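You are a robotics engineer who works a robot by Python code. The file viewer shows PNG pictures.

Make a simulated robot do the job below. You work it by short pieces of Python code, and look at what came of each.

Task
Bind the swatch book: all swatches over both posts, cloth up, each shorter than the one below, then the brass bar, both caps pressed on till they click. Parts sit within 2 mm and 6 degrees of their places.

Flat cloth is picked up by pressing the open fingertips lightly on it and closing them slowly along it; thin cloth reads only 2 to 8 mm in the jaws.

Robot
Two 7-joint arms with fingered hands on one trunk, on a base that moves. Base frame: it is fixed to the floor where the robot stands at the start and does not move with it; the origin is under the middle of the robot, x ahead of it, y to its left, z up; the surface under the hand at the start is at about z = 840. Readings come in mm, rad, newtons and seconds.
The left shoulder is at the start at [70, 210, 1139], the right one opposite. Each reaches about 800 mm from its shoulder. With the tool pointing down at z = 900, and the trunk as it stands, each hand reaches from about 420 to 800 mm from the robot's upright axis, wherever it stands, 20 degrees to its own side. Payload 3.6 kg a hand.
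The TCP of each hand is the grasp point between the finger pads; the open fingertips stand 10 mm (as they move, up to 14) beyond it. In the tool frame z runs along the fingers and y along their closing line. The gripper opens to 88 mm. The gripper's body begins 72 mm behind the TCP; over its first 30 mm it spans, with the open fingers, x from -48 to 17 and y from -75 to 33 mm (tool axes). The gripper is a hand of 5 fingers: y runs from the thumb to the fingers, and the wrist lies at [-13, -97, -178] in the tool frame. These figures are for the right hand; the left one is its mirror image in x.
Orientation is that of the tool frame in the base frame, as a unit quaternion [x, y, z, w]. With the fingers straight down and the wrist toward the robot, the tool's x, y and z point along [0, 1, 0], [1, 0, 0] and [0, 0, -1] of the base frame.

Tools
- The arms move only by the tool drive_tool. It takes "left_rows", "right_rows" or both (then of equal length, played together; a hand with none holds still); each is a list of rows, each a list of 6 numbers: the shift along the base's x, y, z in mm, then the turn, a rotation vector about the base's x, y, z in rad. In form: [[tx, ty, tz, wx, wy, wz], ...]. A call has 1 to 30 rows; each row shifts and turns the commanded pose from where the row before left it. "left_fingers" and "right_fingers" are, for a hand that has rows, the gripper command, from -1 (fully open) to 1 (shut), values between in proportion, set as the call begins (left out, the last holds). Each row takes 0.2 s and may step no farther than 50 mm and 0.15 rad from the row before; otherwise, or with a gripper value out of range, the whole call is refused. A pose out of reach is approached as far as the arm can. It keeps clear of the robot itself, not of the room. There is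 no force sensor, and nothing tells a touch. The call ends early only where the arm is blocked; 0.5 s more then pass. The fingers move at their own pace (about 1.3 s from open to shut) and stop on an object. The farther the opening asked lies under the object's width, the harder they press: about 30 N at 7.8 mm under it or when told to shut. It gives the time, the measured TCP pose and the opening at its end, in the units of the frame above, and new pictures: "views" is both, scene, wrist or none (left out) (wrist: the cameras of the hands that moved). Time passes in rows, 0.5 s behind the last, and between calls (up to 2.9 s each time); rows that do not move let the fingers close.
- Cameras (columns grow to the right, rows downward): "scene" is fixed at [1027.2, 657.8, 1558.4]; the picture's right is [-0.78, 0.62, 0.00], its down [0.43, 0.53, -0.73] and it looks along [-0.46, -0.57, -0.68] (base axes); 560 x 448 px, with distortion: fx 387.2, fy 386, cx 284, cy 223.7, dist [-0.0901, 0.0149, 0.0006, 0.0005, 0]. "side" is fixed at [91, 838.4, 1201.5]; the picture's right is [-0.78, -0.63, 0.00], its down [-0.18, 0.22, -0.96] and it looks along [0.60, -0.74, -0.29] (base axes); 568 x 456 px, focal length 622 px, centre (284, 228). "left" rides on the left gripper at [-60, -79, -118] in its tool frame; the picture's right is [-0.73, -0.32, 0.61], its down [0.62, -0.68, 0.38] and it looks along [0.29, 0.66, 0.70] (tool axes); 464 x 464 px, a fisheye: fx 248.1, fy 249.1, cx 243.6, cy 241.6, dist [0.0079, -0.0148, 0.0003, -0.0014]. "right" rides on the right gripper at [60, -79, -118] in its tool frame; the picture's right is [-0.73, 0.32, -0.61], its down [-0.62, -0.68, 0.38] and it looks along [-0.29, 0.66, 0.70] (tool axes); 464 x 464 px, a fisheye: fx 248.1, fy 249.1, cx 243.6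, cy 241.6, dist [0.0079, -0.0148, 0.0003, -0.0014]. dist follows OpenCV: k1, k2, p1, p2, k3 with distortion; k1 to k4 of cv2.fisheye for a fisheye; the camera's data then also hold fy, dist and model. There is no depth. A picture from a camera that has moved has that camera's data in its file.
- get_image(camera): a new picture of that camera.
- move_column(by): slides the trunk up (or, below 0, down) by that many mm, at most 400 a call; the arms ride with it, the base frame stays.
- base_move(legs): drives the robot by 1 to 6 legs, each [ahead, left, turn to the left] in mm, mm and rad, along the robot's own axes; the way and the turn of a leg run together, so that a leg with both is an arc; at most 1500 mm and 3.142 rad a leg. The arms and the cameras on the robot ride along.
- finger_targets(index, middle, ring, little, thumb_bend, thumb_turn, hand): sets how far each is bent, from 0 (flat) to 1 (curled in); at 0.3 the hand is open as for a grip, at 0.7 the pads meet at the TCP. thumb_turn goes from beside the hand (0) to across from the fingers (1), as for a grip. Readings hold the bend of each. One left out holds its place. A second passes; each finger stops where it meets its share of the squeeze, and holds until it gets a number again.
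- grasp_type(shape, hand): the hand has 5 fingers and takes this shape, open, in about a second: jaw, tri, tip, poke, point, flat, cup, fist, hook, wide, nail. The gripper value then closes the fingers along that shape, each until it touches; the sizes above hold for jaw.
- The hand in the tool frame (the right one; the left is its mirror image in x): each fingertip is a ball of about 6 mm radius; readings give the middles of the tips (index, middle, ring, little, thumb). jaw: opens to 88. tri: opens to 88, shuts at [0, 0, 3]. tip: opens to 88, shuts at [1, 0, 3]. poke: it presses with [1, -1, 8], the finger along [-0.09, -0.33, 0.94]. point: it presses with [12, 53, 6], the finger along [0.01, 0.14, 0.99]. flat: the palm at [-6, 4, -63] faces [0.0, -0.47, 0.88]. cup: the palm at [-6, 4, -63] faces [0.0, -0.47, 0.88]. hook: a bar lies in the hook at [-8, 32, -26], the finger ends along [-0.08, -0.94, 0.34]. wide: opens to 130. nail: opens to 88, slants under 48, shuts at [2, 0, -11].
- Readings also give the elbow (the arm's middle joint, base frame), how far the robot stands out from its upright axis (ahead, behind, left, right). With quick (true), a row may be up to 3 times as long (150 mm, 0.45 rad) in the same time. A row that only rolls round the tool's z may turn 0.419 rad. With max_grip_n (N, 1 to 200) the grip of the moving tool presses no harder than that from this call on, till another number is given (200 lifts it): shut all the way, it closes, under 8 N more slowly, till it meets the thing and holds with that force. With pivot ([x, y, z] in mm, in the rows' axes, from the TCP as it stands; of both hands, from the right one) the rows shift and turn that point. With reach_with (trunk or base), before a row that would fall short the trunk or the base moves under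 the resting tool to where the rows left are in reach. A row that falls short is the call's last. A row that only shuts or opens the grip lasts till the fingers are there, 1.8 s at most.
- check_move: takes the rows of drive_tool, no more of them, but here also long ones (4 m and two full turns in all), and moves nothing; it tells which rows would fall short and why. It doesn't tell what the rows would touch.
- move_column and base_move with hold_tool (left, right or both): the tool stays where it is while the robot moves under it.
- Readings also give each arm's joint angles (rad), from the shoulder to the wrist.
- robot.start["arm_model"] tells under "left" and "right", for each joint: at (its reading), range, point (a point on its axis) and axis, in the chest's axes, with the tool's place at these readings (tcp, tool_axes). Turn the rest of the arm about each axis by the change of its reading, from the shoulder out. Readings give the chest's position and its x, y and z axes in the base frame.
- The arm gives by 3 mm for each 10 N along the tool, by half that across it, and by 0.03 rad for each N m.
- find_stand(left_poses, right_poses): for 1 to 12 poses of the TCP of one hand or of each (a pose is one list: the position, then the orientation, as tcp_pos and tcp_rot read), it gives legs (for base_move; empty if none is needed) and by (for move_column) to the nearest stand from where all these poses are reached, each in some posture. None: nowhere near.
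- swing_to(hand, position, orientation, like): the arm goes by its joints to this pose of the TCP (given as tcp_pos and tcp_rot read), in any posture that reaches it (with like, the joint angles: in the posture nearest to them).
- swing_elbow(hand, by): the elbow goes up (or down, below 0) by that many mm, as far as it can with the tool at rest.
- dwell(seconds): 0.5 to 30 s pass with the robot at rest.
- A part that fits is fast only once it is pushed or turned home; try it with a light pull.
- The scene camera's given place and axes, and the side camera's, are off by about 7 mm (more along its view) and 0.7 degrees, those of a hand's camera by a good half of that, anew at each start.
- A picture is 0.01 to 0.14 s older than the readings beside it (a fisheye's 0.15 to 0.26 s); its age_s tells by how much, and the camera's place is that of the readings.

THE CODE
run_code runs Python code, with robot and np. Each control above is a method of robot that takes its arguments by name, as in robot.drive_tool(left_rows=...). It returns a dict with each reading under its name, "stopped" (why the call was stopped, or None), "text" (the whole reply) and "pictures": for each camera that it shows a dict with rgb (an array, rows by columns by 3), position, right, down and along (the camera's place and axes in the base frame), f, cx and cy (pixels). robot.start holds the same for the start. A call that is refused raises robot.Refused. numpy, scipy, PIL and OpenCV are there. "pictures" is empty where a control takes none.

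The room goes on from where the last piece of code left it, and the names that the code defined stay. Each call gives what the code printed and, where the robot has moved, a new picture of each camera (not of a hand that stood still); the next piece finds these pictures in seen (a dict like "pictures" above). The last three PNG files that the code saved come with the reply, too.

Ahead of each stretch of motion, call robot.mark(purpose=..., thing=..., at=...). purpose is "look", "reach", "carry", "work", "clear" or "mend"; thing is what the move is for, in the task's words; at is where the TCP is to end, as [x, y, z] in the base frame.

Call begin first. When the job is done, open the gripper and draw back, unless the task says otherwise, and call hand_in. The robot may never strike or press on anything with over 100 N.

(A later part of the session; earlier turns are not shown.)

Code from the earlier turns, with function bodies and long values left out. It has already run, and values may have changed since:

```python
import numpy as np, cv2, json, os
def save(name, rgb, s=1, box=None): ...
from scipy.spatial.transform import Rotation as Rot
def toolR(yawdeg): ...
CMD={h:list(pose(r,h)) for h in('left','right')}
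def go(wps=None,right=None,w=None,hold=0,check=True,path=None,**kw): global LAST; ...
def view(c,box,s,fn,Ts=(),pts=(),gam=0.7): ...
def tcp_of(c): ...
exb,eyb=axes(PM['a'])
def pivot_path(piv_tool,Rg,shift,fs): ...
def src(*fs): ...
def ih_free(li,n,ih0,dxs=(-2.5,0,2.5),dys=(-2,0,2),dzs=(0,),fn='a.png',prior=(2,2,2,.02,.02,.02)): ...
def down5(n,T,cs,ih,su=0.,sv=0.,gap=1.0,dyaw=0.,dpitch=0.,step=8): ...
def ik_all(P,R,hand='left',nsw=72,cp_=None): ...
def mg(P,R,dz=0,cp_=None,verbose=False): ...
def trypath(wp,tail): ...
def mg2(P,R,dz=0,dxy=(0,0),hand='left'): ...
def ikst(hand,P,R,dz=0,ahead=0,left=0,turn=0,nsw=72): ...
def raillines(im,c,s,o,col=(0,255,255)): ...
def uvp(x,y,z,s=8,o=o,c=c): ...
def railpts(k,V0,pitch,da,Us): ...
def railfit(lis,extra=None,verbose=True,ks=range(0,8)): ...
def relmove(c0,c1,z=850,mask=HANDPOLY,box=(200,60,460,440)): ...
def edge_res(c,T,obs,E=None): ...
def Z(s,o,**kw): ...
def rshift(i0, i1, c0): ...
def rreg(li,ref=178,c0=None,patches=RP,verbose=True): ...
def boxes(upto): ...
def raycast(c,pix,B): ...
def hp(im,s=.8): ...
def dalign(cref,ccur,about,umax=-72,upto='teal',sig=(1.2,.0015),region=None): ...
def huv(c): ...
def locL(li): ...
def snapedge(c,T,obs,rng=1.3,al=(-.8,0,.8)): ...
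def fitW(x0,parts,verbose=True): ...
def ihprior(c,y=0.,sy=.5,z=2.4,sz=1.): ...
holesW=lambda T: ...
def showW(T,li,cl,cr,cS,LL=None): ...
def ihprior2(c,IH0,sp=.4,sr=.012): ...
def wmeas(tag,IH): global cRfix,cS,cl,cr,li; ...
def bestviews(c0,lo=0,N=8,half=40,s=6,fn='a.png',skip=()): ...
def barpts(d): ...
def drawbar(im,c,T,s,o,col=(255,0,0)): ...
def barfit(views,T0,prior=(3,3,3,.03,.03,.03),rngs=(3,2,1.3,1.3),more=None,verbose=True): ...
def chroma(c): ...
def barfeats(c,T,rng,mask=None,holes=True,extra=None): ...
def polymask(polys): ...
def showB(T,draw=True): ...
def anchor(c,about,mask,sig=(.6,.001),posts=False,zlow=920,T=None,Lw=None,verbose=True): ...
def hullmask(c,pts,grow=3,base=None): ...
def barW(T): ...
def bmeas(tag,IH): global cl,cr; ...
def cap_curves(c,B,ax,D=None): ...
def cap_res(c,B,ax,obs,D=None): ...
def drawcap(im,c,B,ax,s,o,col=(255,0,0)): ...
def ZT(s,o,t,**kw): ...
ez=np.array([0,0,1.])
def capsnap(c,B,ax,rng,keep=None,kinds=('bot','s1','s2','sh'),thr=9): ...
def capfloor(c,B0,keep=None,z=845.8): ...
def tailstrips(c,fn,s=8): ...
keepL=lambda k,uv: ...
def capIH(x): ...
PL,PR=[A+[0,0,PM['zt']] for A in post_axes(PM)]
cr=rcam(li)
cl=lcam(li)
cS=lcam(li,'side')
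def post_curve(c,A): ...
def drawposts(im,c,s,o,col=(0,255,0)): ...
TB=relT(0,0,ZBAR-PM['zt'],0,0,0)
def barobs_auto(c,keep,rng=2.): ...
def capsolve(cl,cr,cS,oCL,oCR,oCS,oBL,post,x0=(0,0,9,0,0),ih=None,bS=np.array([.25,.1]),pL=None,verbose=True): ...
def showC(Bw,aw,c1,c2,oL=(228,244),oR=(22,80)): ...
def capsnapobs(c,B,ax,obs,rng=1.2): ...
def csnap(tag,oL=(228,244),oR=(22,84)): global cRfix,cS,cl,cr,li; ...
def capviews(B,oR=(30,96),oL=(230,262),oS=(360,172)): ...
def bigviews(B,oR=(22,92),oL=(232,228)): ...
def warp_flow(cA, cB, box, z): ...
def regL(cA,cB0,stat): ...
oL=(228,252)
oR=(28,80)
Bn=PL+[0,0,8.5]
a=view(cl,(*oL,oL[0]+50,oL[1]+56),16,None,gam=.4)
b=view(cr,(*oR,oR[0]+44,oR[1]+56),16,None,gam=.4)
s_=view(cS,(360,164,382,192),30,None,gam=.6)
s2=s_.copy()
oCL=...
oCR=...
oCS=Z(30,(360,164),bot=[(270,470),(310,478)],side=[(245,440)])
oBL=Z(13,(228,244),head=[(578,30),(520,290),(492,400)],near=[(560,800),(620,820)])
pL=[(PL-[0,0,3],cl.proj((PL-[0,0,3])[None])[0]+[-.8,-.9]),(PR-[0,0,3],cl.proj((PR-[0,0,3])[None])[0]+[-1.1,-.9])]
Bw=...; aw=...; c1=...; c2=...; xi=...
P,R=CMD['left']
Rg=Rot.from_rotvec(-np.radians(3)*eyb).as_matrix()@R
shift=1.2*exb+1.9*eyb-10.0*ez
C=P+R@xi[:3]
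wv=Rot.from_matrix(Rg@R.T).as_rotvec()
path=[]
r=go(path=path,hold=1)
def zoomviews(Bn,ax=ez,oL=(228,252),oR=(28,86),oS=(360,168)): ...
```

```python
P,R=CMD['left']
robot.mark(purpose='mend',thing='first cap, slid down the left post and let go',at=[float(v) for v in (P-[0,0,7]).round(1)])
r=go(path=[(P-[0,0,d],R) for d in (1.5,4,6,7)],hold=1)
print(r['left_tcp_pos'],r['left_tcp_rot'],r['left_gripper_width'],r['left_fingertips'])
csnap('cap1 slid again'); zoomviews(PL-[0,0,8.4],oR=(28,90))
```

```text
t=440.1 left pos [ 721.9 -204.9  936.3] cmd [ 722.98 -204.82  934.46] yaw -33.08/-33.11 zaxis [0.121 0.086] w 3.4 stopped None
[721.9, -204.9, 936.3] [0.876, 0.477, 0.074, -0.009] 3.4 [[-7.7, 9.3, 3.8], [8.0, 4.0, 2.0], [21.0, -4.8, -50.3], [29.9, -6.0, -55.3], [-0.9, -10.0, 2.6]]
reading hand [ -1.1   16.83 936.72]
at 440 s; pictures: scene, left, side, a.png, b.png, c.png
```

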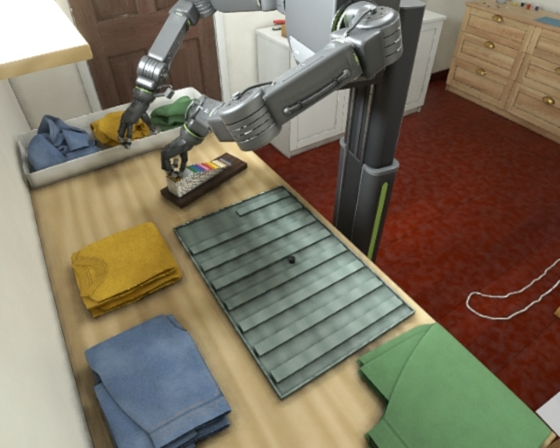

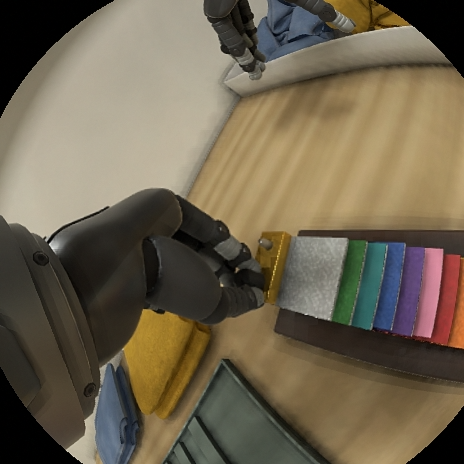

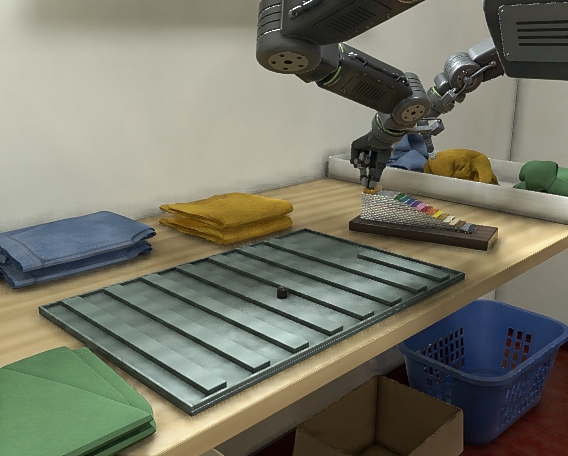

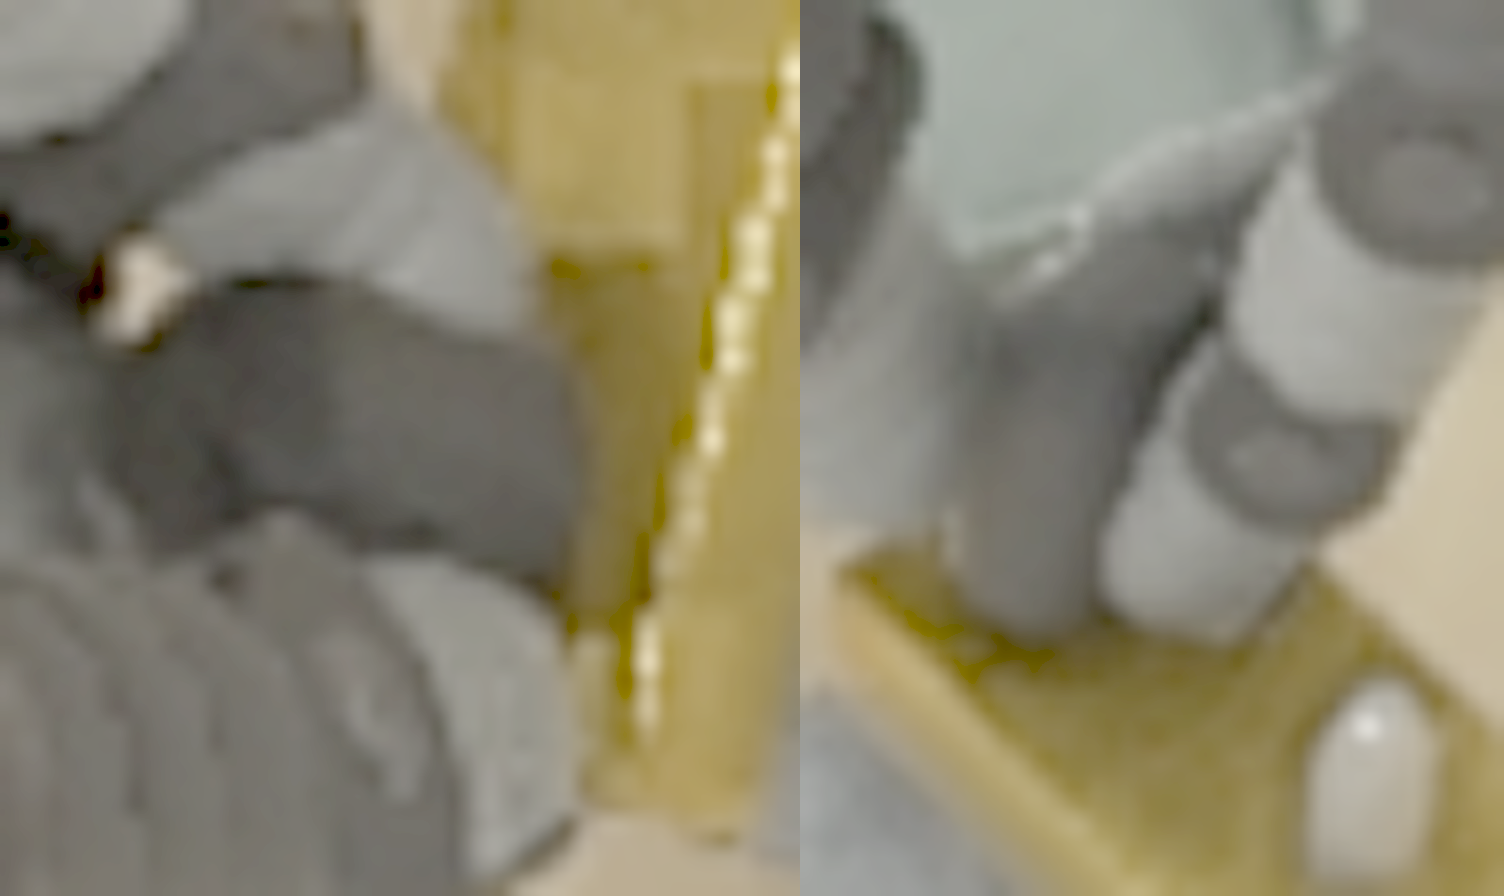

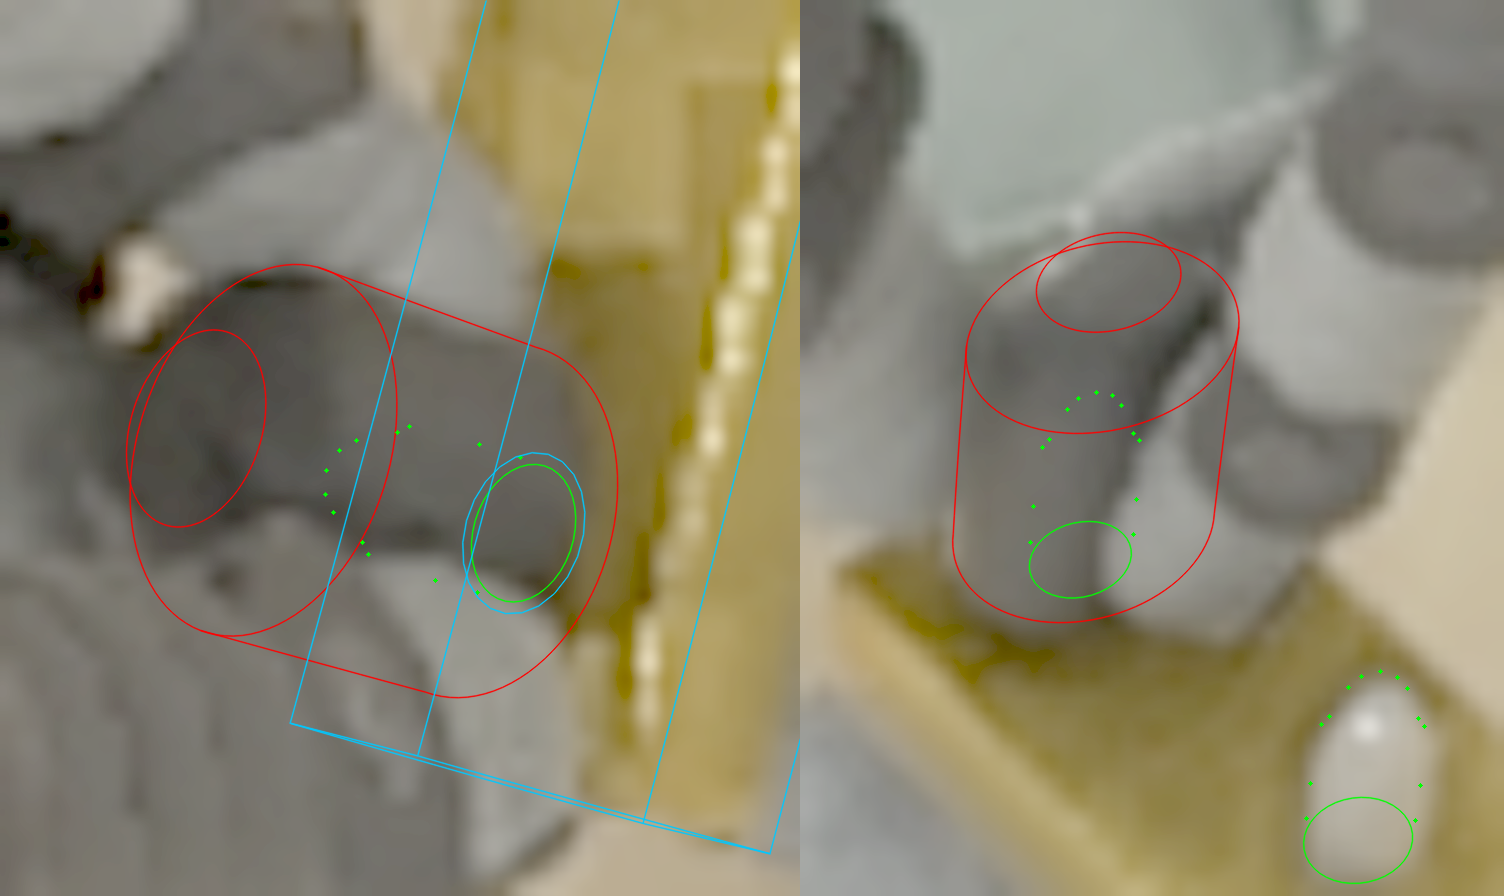

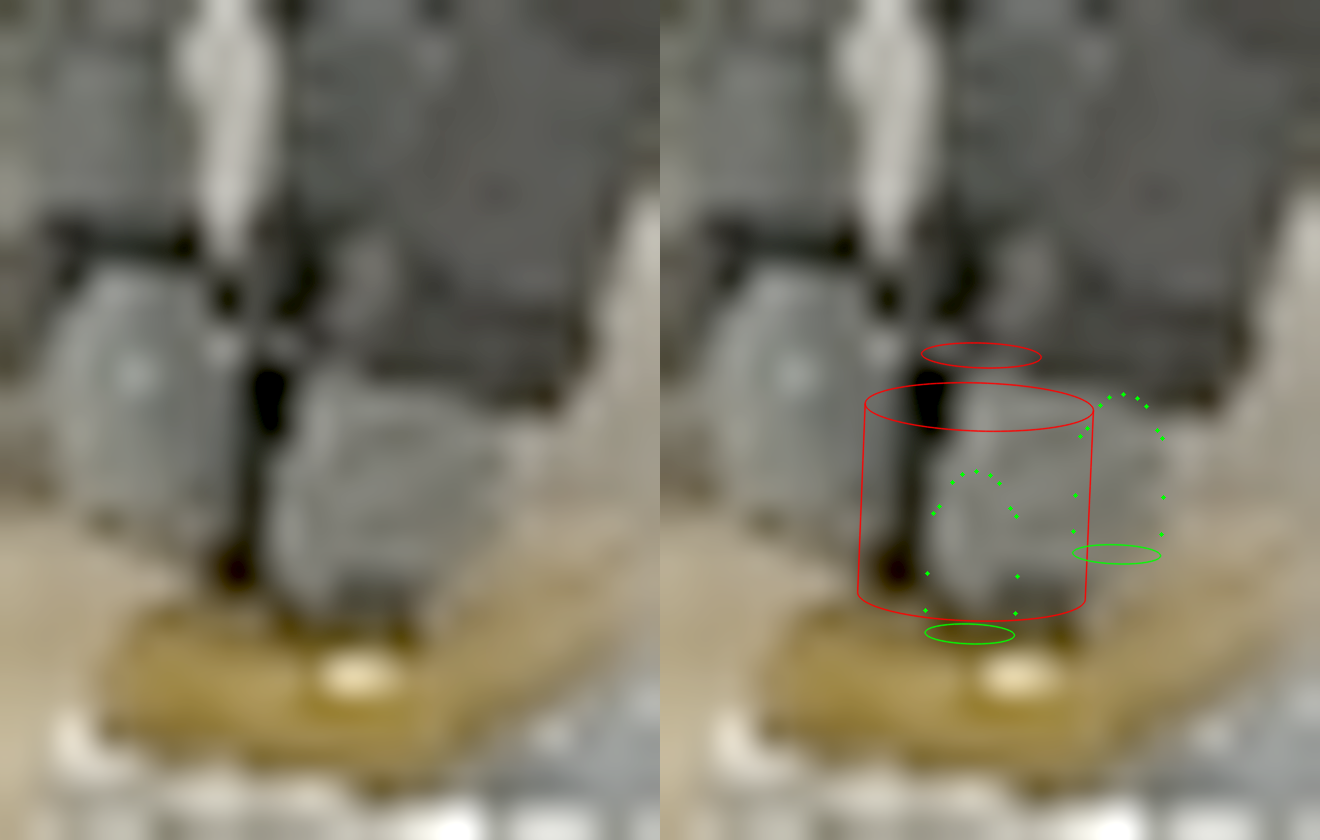

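```python
P,R=CMD['left']
R0_=toolR(-33); Rp=Rot.from_rotvec(np.radians(10)*R0_[:,0]).as_matrix()@R0_
if Rp[:,2]@R0_[:,1]<0: Rp=Rot.from_rotvec(-np.radians(10)*R0_[:,0]).as_matrix()@R0_
print(Rp@np.array([.09,-.33,.94]))
tipc=np.array([-1,-1,2.]); Ph=np.r_[PL[:2],962]-Rp@tipc+np.array([.8,0,-1.5]); print(Ph)
robot.mark(purpose='work',thing='first cap, fingertip over its top to press it home',at=[float(v) for v in Ph.round(1)])
wv=Rot.from_matrix(Rp@R.T).as_rotvec(); RR=lambda f:Rot.from_rotvec(wv*f).as_matrix()@R
path=[(P,R),(P,R),(P+[0,0,3],R),(P+[0,0,10],R),(P+(Ph-P)*[.3,.3,.75],RR(.35)),(P+(Ph-P)*[.8,.8,.95],RR(.8)),(Ph,Rp)]
r=go(path=path,w=23)
print(r['left_tcp_pos'],r['left_gripper_width'],r['left_fingertips'])
csnap('cap1 released'); zoomviews(PL-[0,0,9.6],oL=(246,258),oR=(28,92))
```

```text
[-0.087  0.164 -0.983]
[ 726.047 -207.317  962.643]
t=442.8 left pos [ 726.  -206.6  964.1] cmd [ 726.05 -207.32  962.64] yaw -33.18/-33.00 zaxis [ 0.148 -0.094] w 21.8 stopped None
[726.0, -206.6, 964.1] 21.8 [[-7.1, 17.7, 3.6], [6.7, 16.8, 3.1], [21.0, -6.1, -46.5], [30.5, -6.6, -51.0], [0.0, -19.3, 2.3]]
reading hand [  1.58  14.36 964.25]
at 443 s; pictures: scene, left, side, a.png, b.png, c.png
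```

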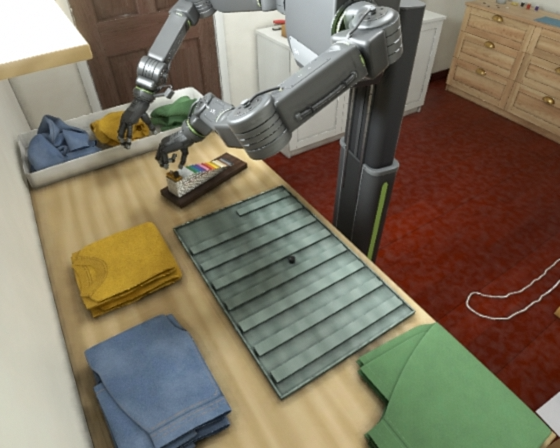

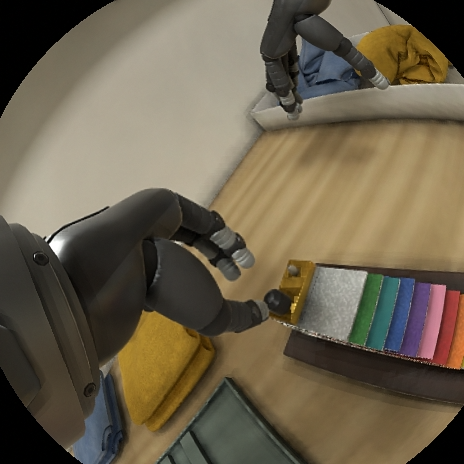

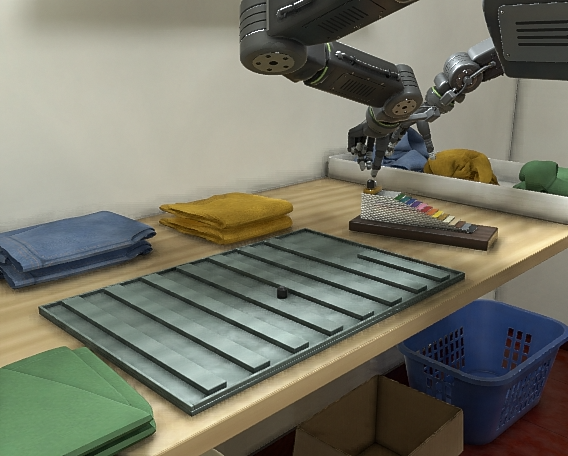

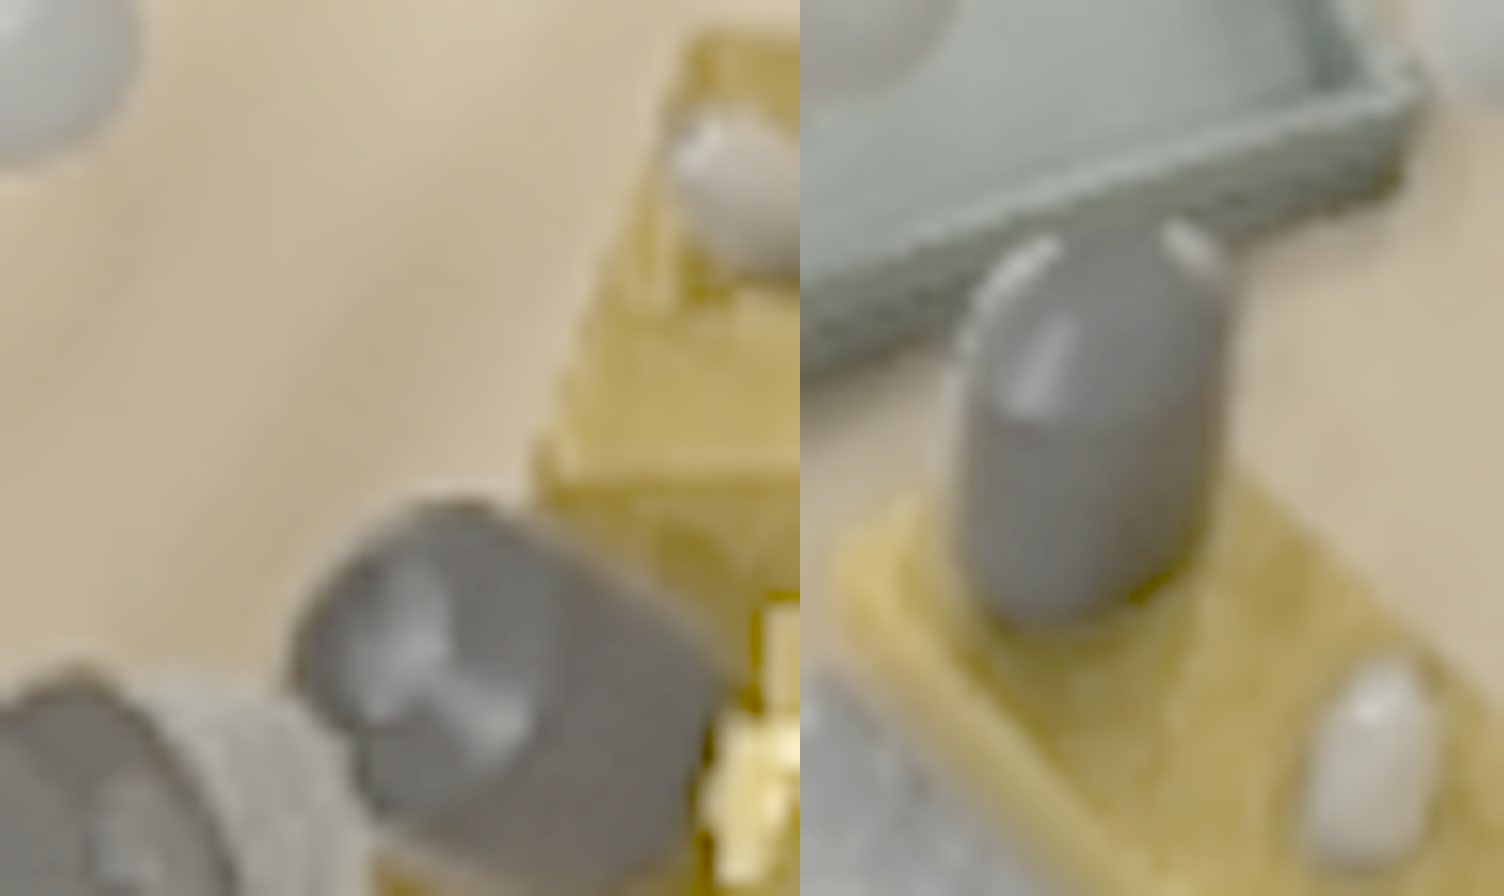

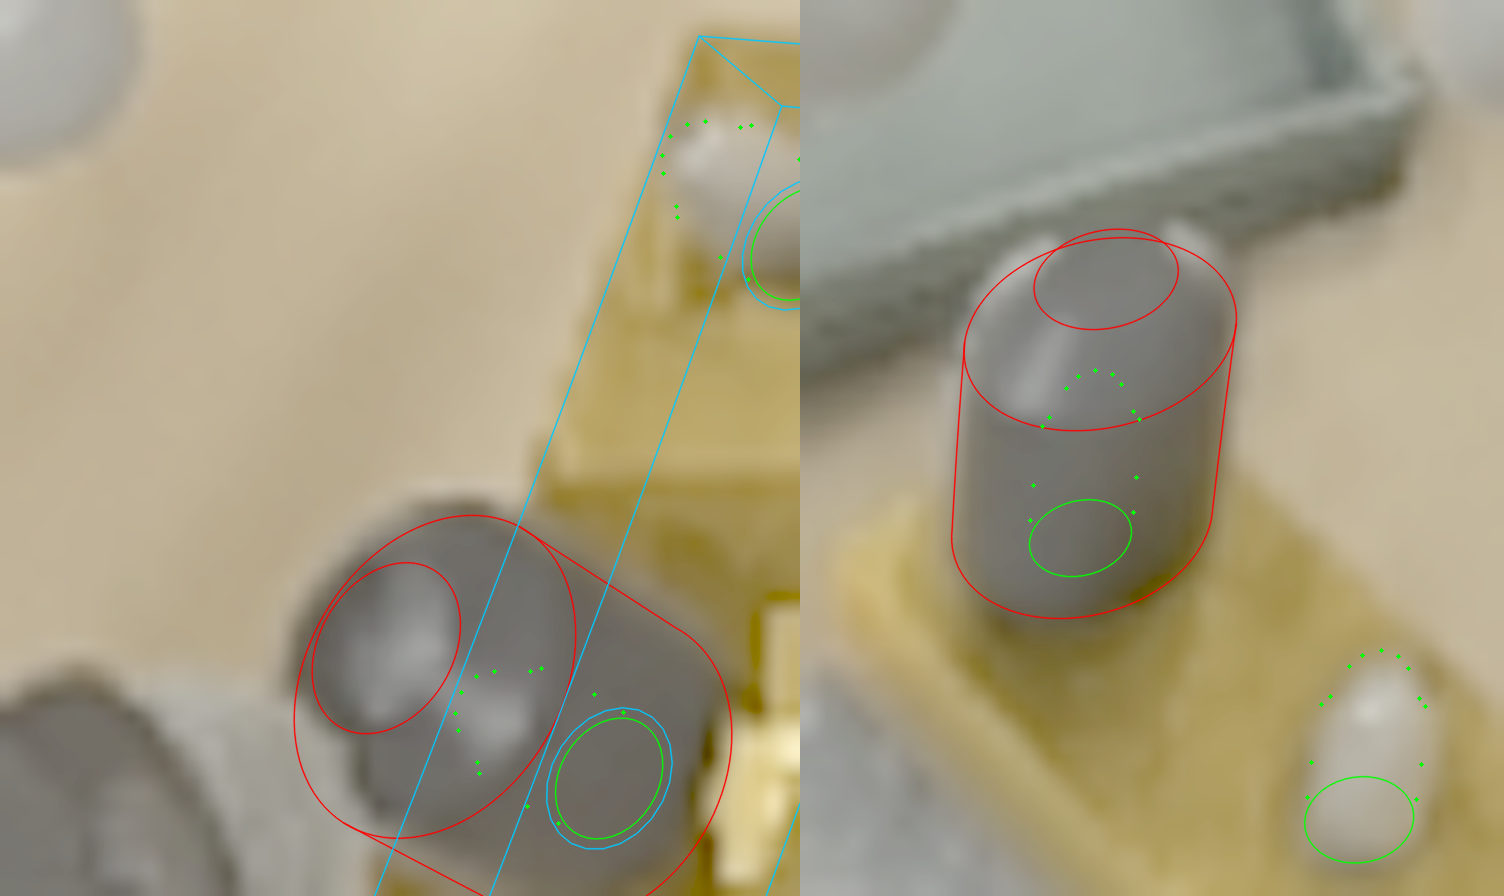

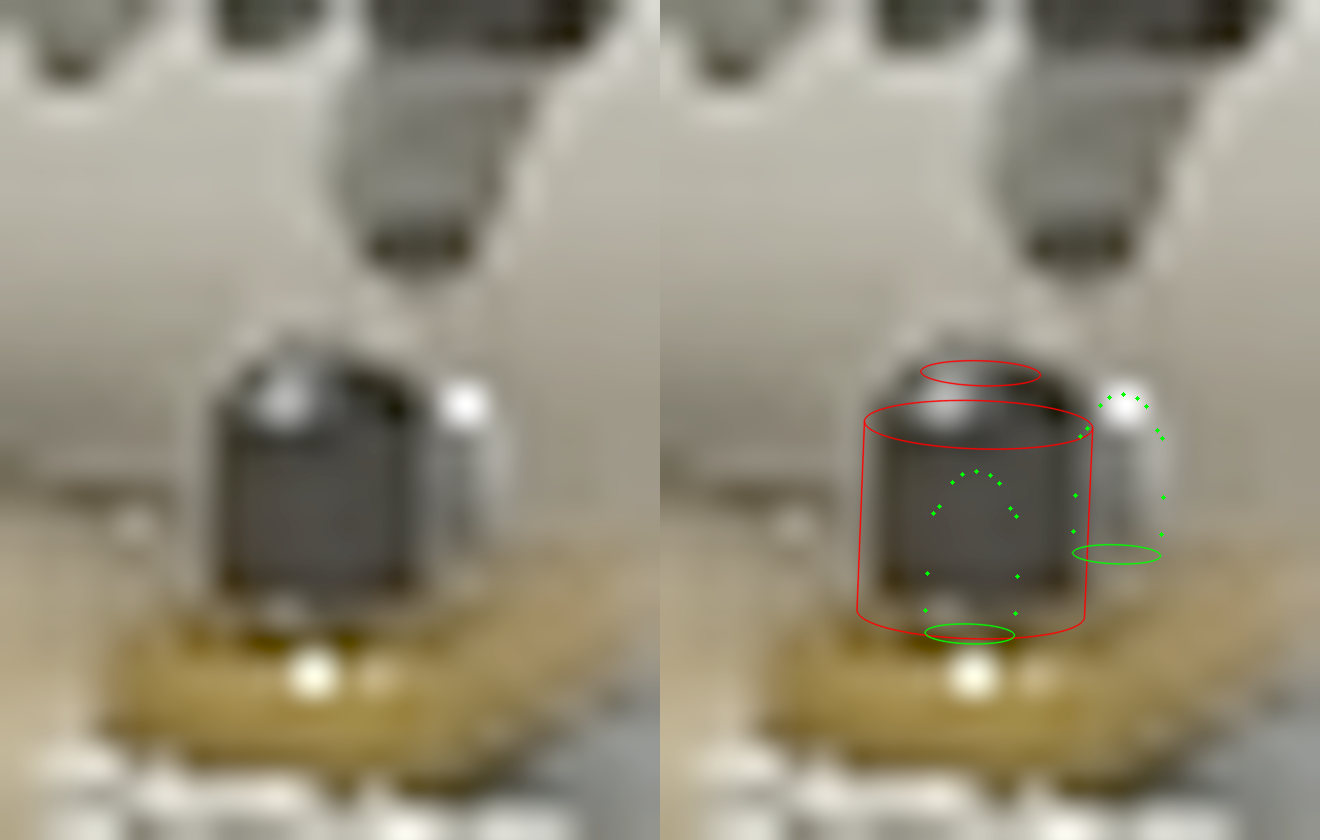

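```python
r=robot.grasp_type(shape='poke',hand='left'); LAST=r
print(r['left_tcp_pos'],r['left_gripper_width'],r['left_fingertips'],r['left_bend'])
csnap('poke over cap1')
P_,R_=tcp_of(cl); tipW=P_+R_@np.array(r['left_fingertips'][0]); print(tipW,(tipW-PL)@exb,(tipW-PL)@eyb)
def drawball(im,c,W,s,o,rad=6,col=(255,255,0)):
    v=W-c.pos; v/=np.linalg.norm(v); a=np.cross(v,ez); a/=np.linalg.norm(a); b=np.cross(v,a); t=np.linspace(0,2*np.pi,40)[:,None]
    cv2.polylines(im,[np.round(((c.proj(W+rad*(np.cos(t)*a+np.sin(t)*b))-np.array(o)+.5)*s-.5)*16).astype(np.int32)],False,col,1,cv2.LINE_AA,4)
def pokeviews(Bn,tipW,oL=(226,246),oR=(24,66),oS=(358,160)):
    a=view(cl,(*oL,oL[0]+76,oL[1]+78),12,None,gam=.5); b=view(cr,(*oR,oR[0]+56,oR[1]+78),12,None,gam=.5); save('a.png',np.concatenate([a,b],1))
    drawcap(a,cl,Bn,ez,12,oL); drawcap(b,cr,Bn,ez,12,oR); drawposts(a,cl,12,oL); drawposts(b,cr,12,oR); drawbar(a,cl,TB,12,oL,(0,200,255)); drawball(a,cl,tipW,12,oL); drawball(b,cr,tipW,12,oR); save('b.png',np.concatenate([a,b],1))
    o2=(oS[0]-.25,oS[1]-.1); s_=view(cS,(*oS,oS[0]+26,oS[1]+36),26,None,gam=.6); s2=s_.copy(); drawcap(s2,cS,Bn,ez,26,o2); drawposts(s2,cS,26,o2); drawball(s2,cS,tipW,26,o2); save('c.png',np.concatenate([s_,s2],1))
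pokeviews(PL-[0,0,8.7],tipW)
```

```text
[726.0, -206.7, 964.1] 0.0 [[-0.8, 4.5, 3.6], [7.8, -3.2, -37.2], [20.6, -6.7, -40.9], [31.4, -6.6, -47.2], [-10.8, 0.3, -30.8]] [0.67, 0.91, 0.91, 0.92, 1.0, 0.91]
reading hand [  1.52  14.34 964.3 ]
[ 729.337 -210.226  961.559] 4.640185731284323 -3.3218781957329893
at 444 s; pictures: scene, left, side, a.png, b.png, c.png
```

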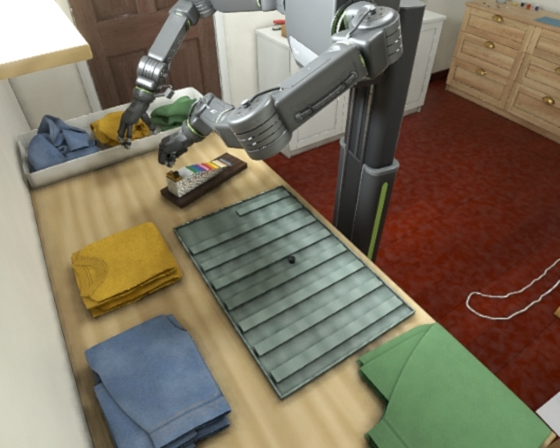

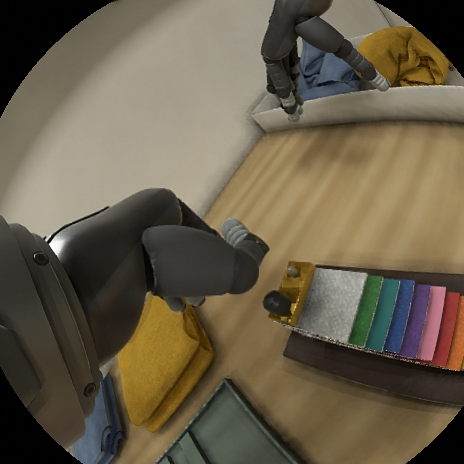

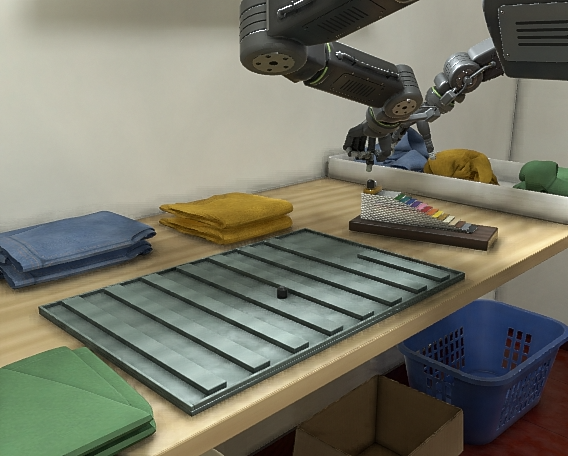

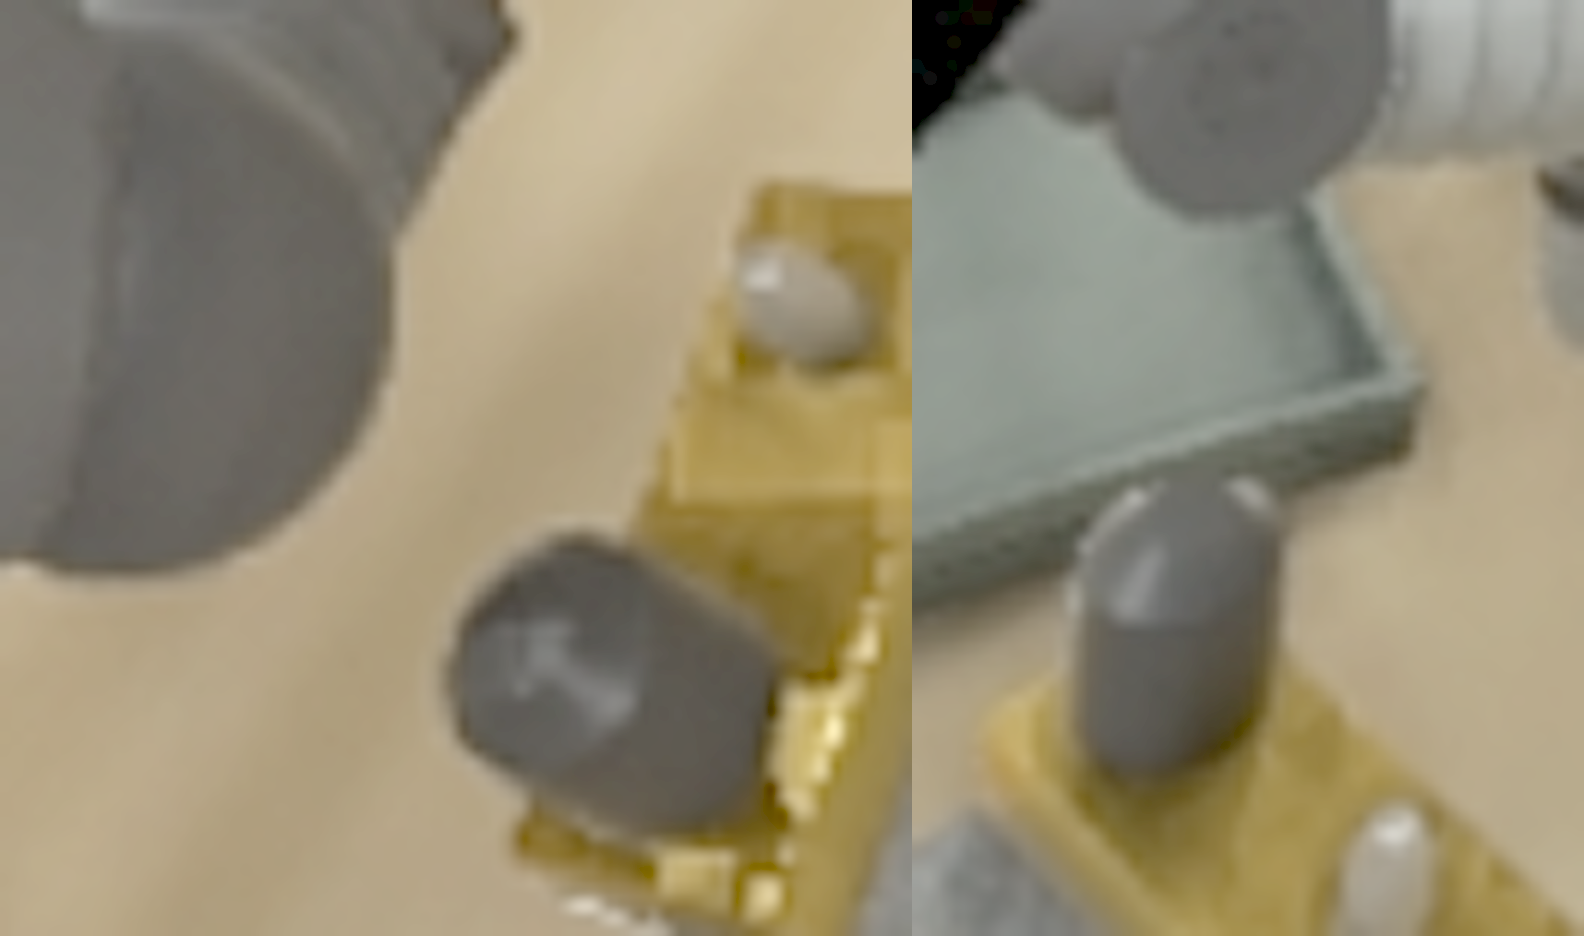

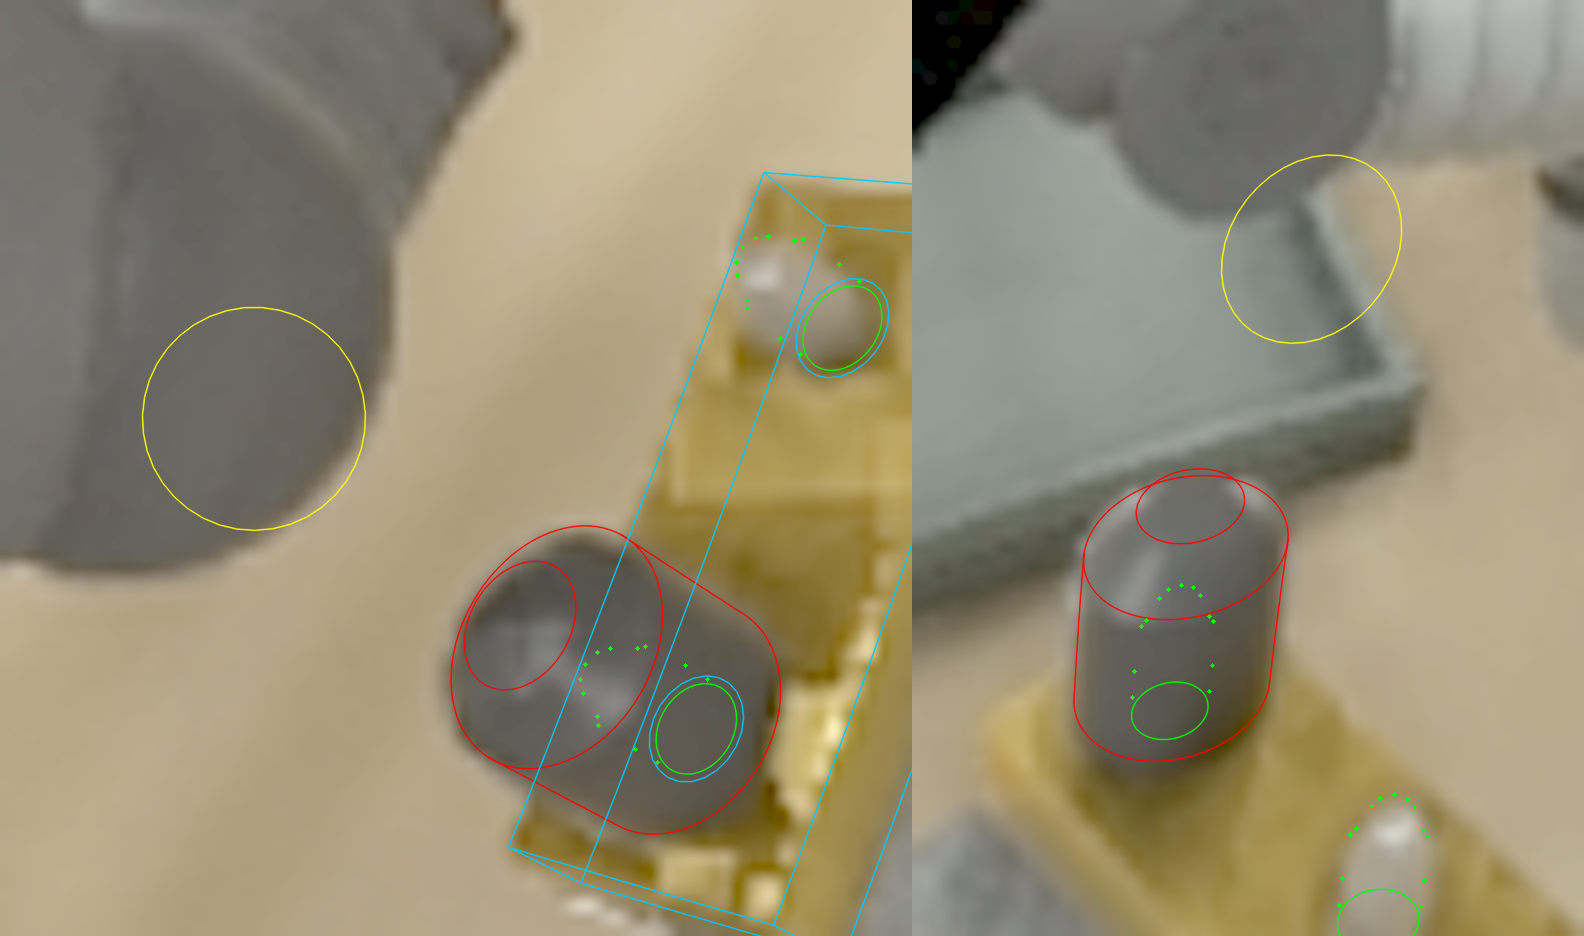

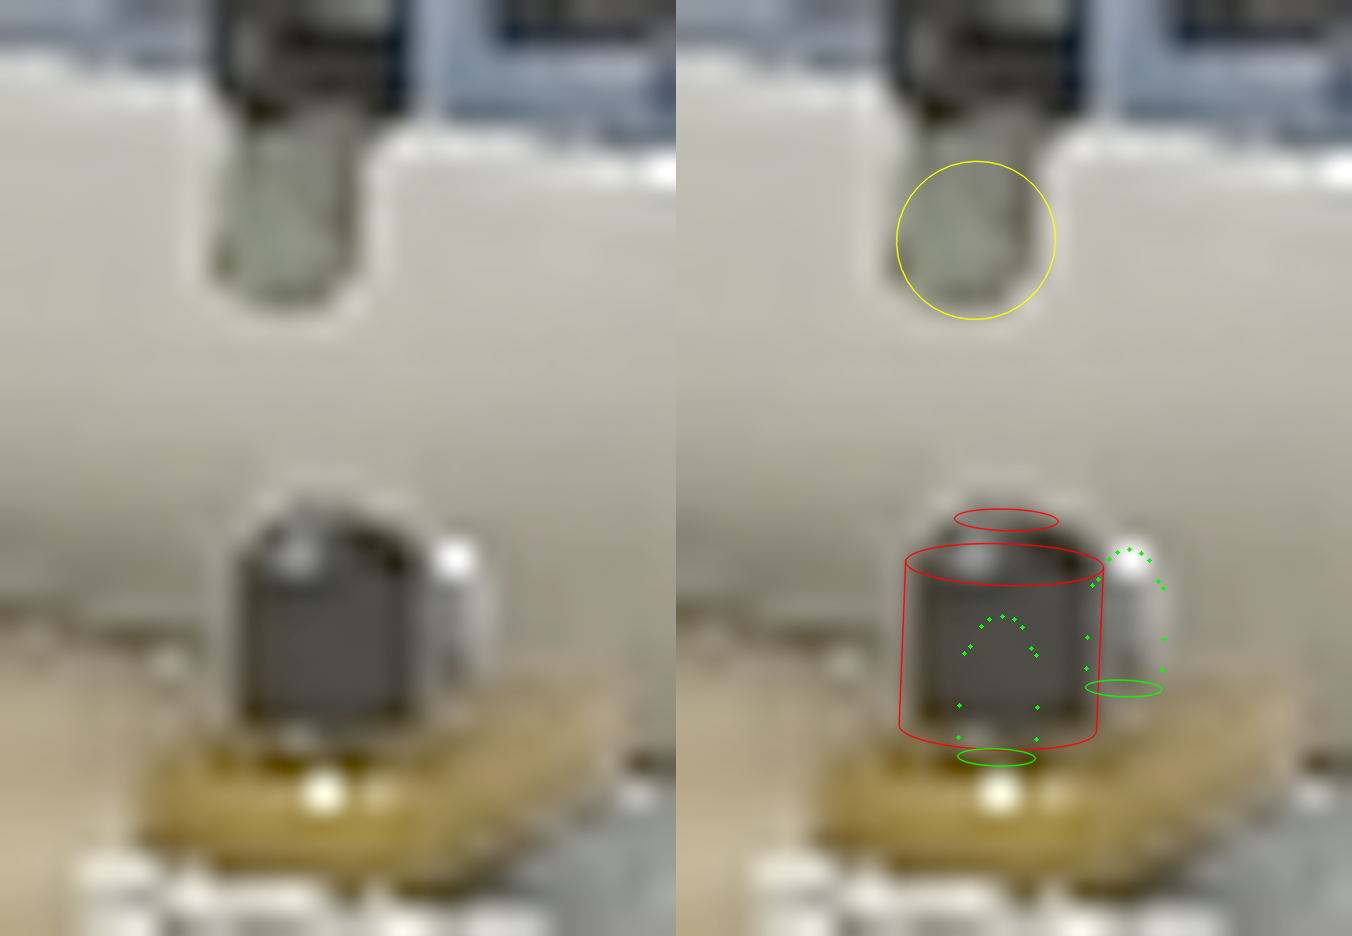

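```python
P,R=CMD['left']; tipc=np.array([-1.5,1,2.4]); trk=np.array([-.3,.4,1.5])
Ph=np.r_[PL[:2],950.5]-Rp@tipc-trk; print(Ph-P)
robot.mark(purpose='work',thing='first cap, pressed on till it clicks',at=[float(v) for v in (Ph-[0,0,5]).round(1)])
r=go(path=[(P+(Ph-P)*np.array([min(1,f*1.4),min(1,f*1.4),f]),Rp) for f in (.3,.7,.92,1)],hold=1)
print(r['left_tcp_pos'],r['left_gripper_width'],r['left_fingertips'],r['left_bend'])
csnap('poke near cap1')
P_,R_=tcp_of(cl); tipW=P_+R_@np.array(r['left_fingertips'][0]); print(tipW,(tipW-PL)@exb,(tipW-PL)@eyb)
pokeviews(PL-[0,0,8.7],tipW)
```

```text
[ -1.938   1.13  -11.453]
t=445.8 left pos [ 723.5 -205.6  953.1] cmd [ 724.11 -206.19  951.19] yaw -33.18/-33.00 zaxis [ 0.148 -0.094] w 0.0 stopped None
[723.5, -205.6, 953.1] 0.0 [[-1.9, -0.4, 2.5], [7.9, -3.2, -38.3], [20.4, -5.7, -46.7], [30.6, -7.5, -51.8], [-4.9, -3.2, -34.2]] [0.71, 0.93, 0.95, 0.96, 1.0, 1.0]
reading hand [ -0.63  17.5  953.01]
[ 721.843 -205.686  950.477] -1.8972347966095209 2.5121046539054546
at 446 s; pictures: scene, left, side, a.png, b.png, c.png
```

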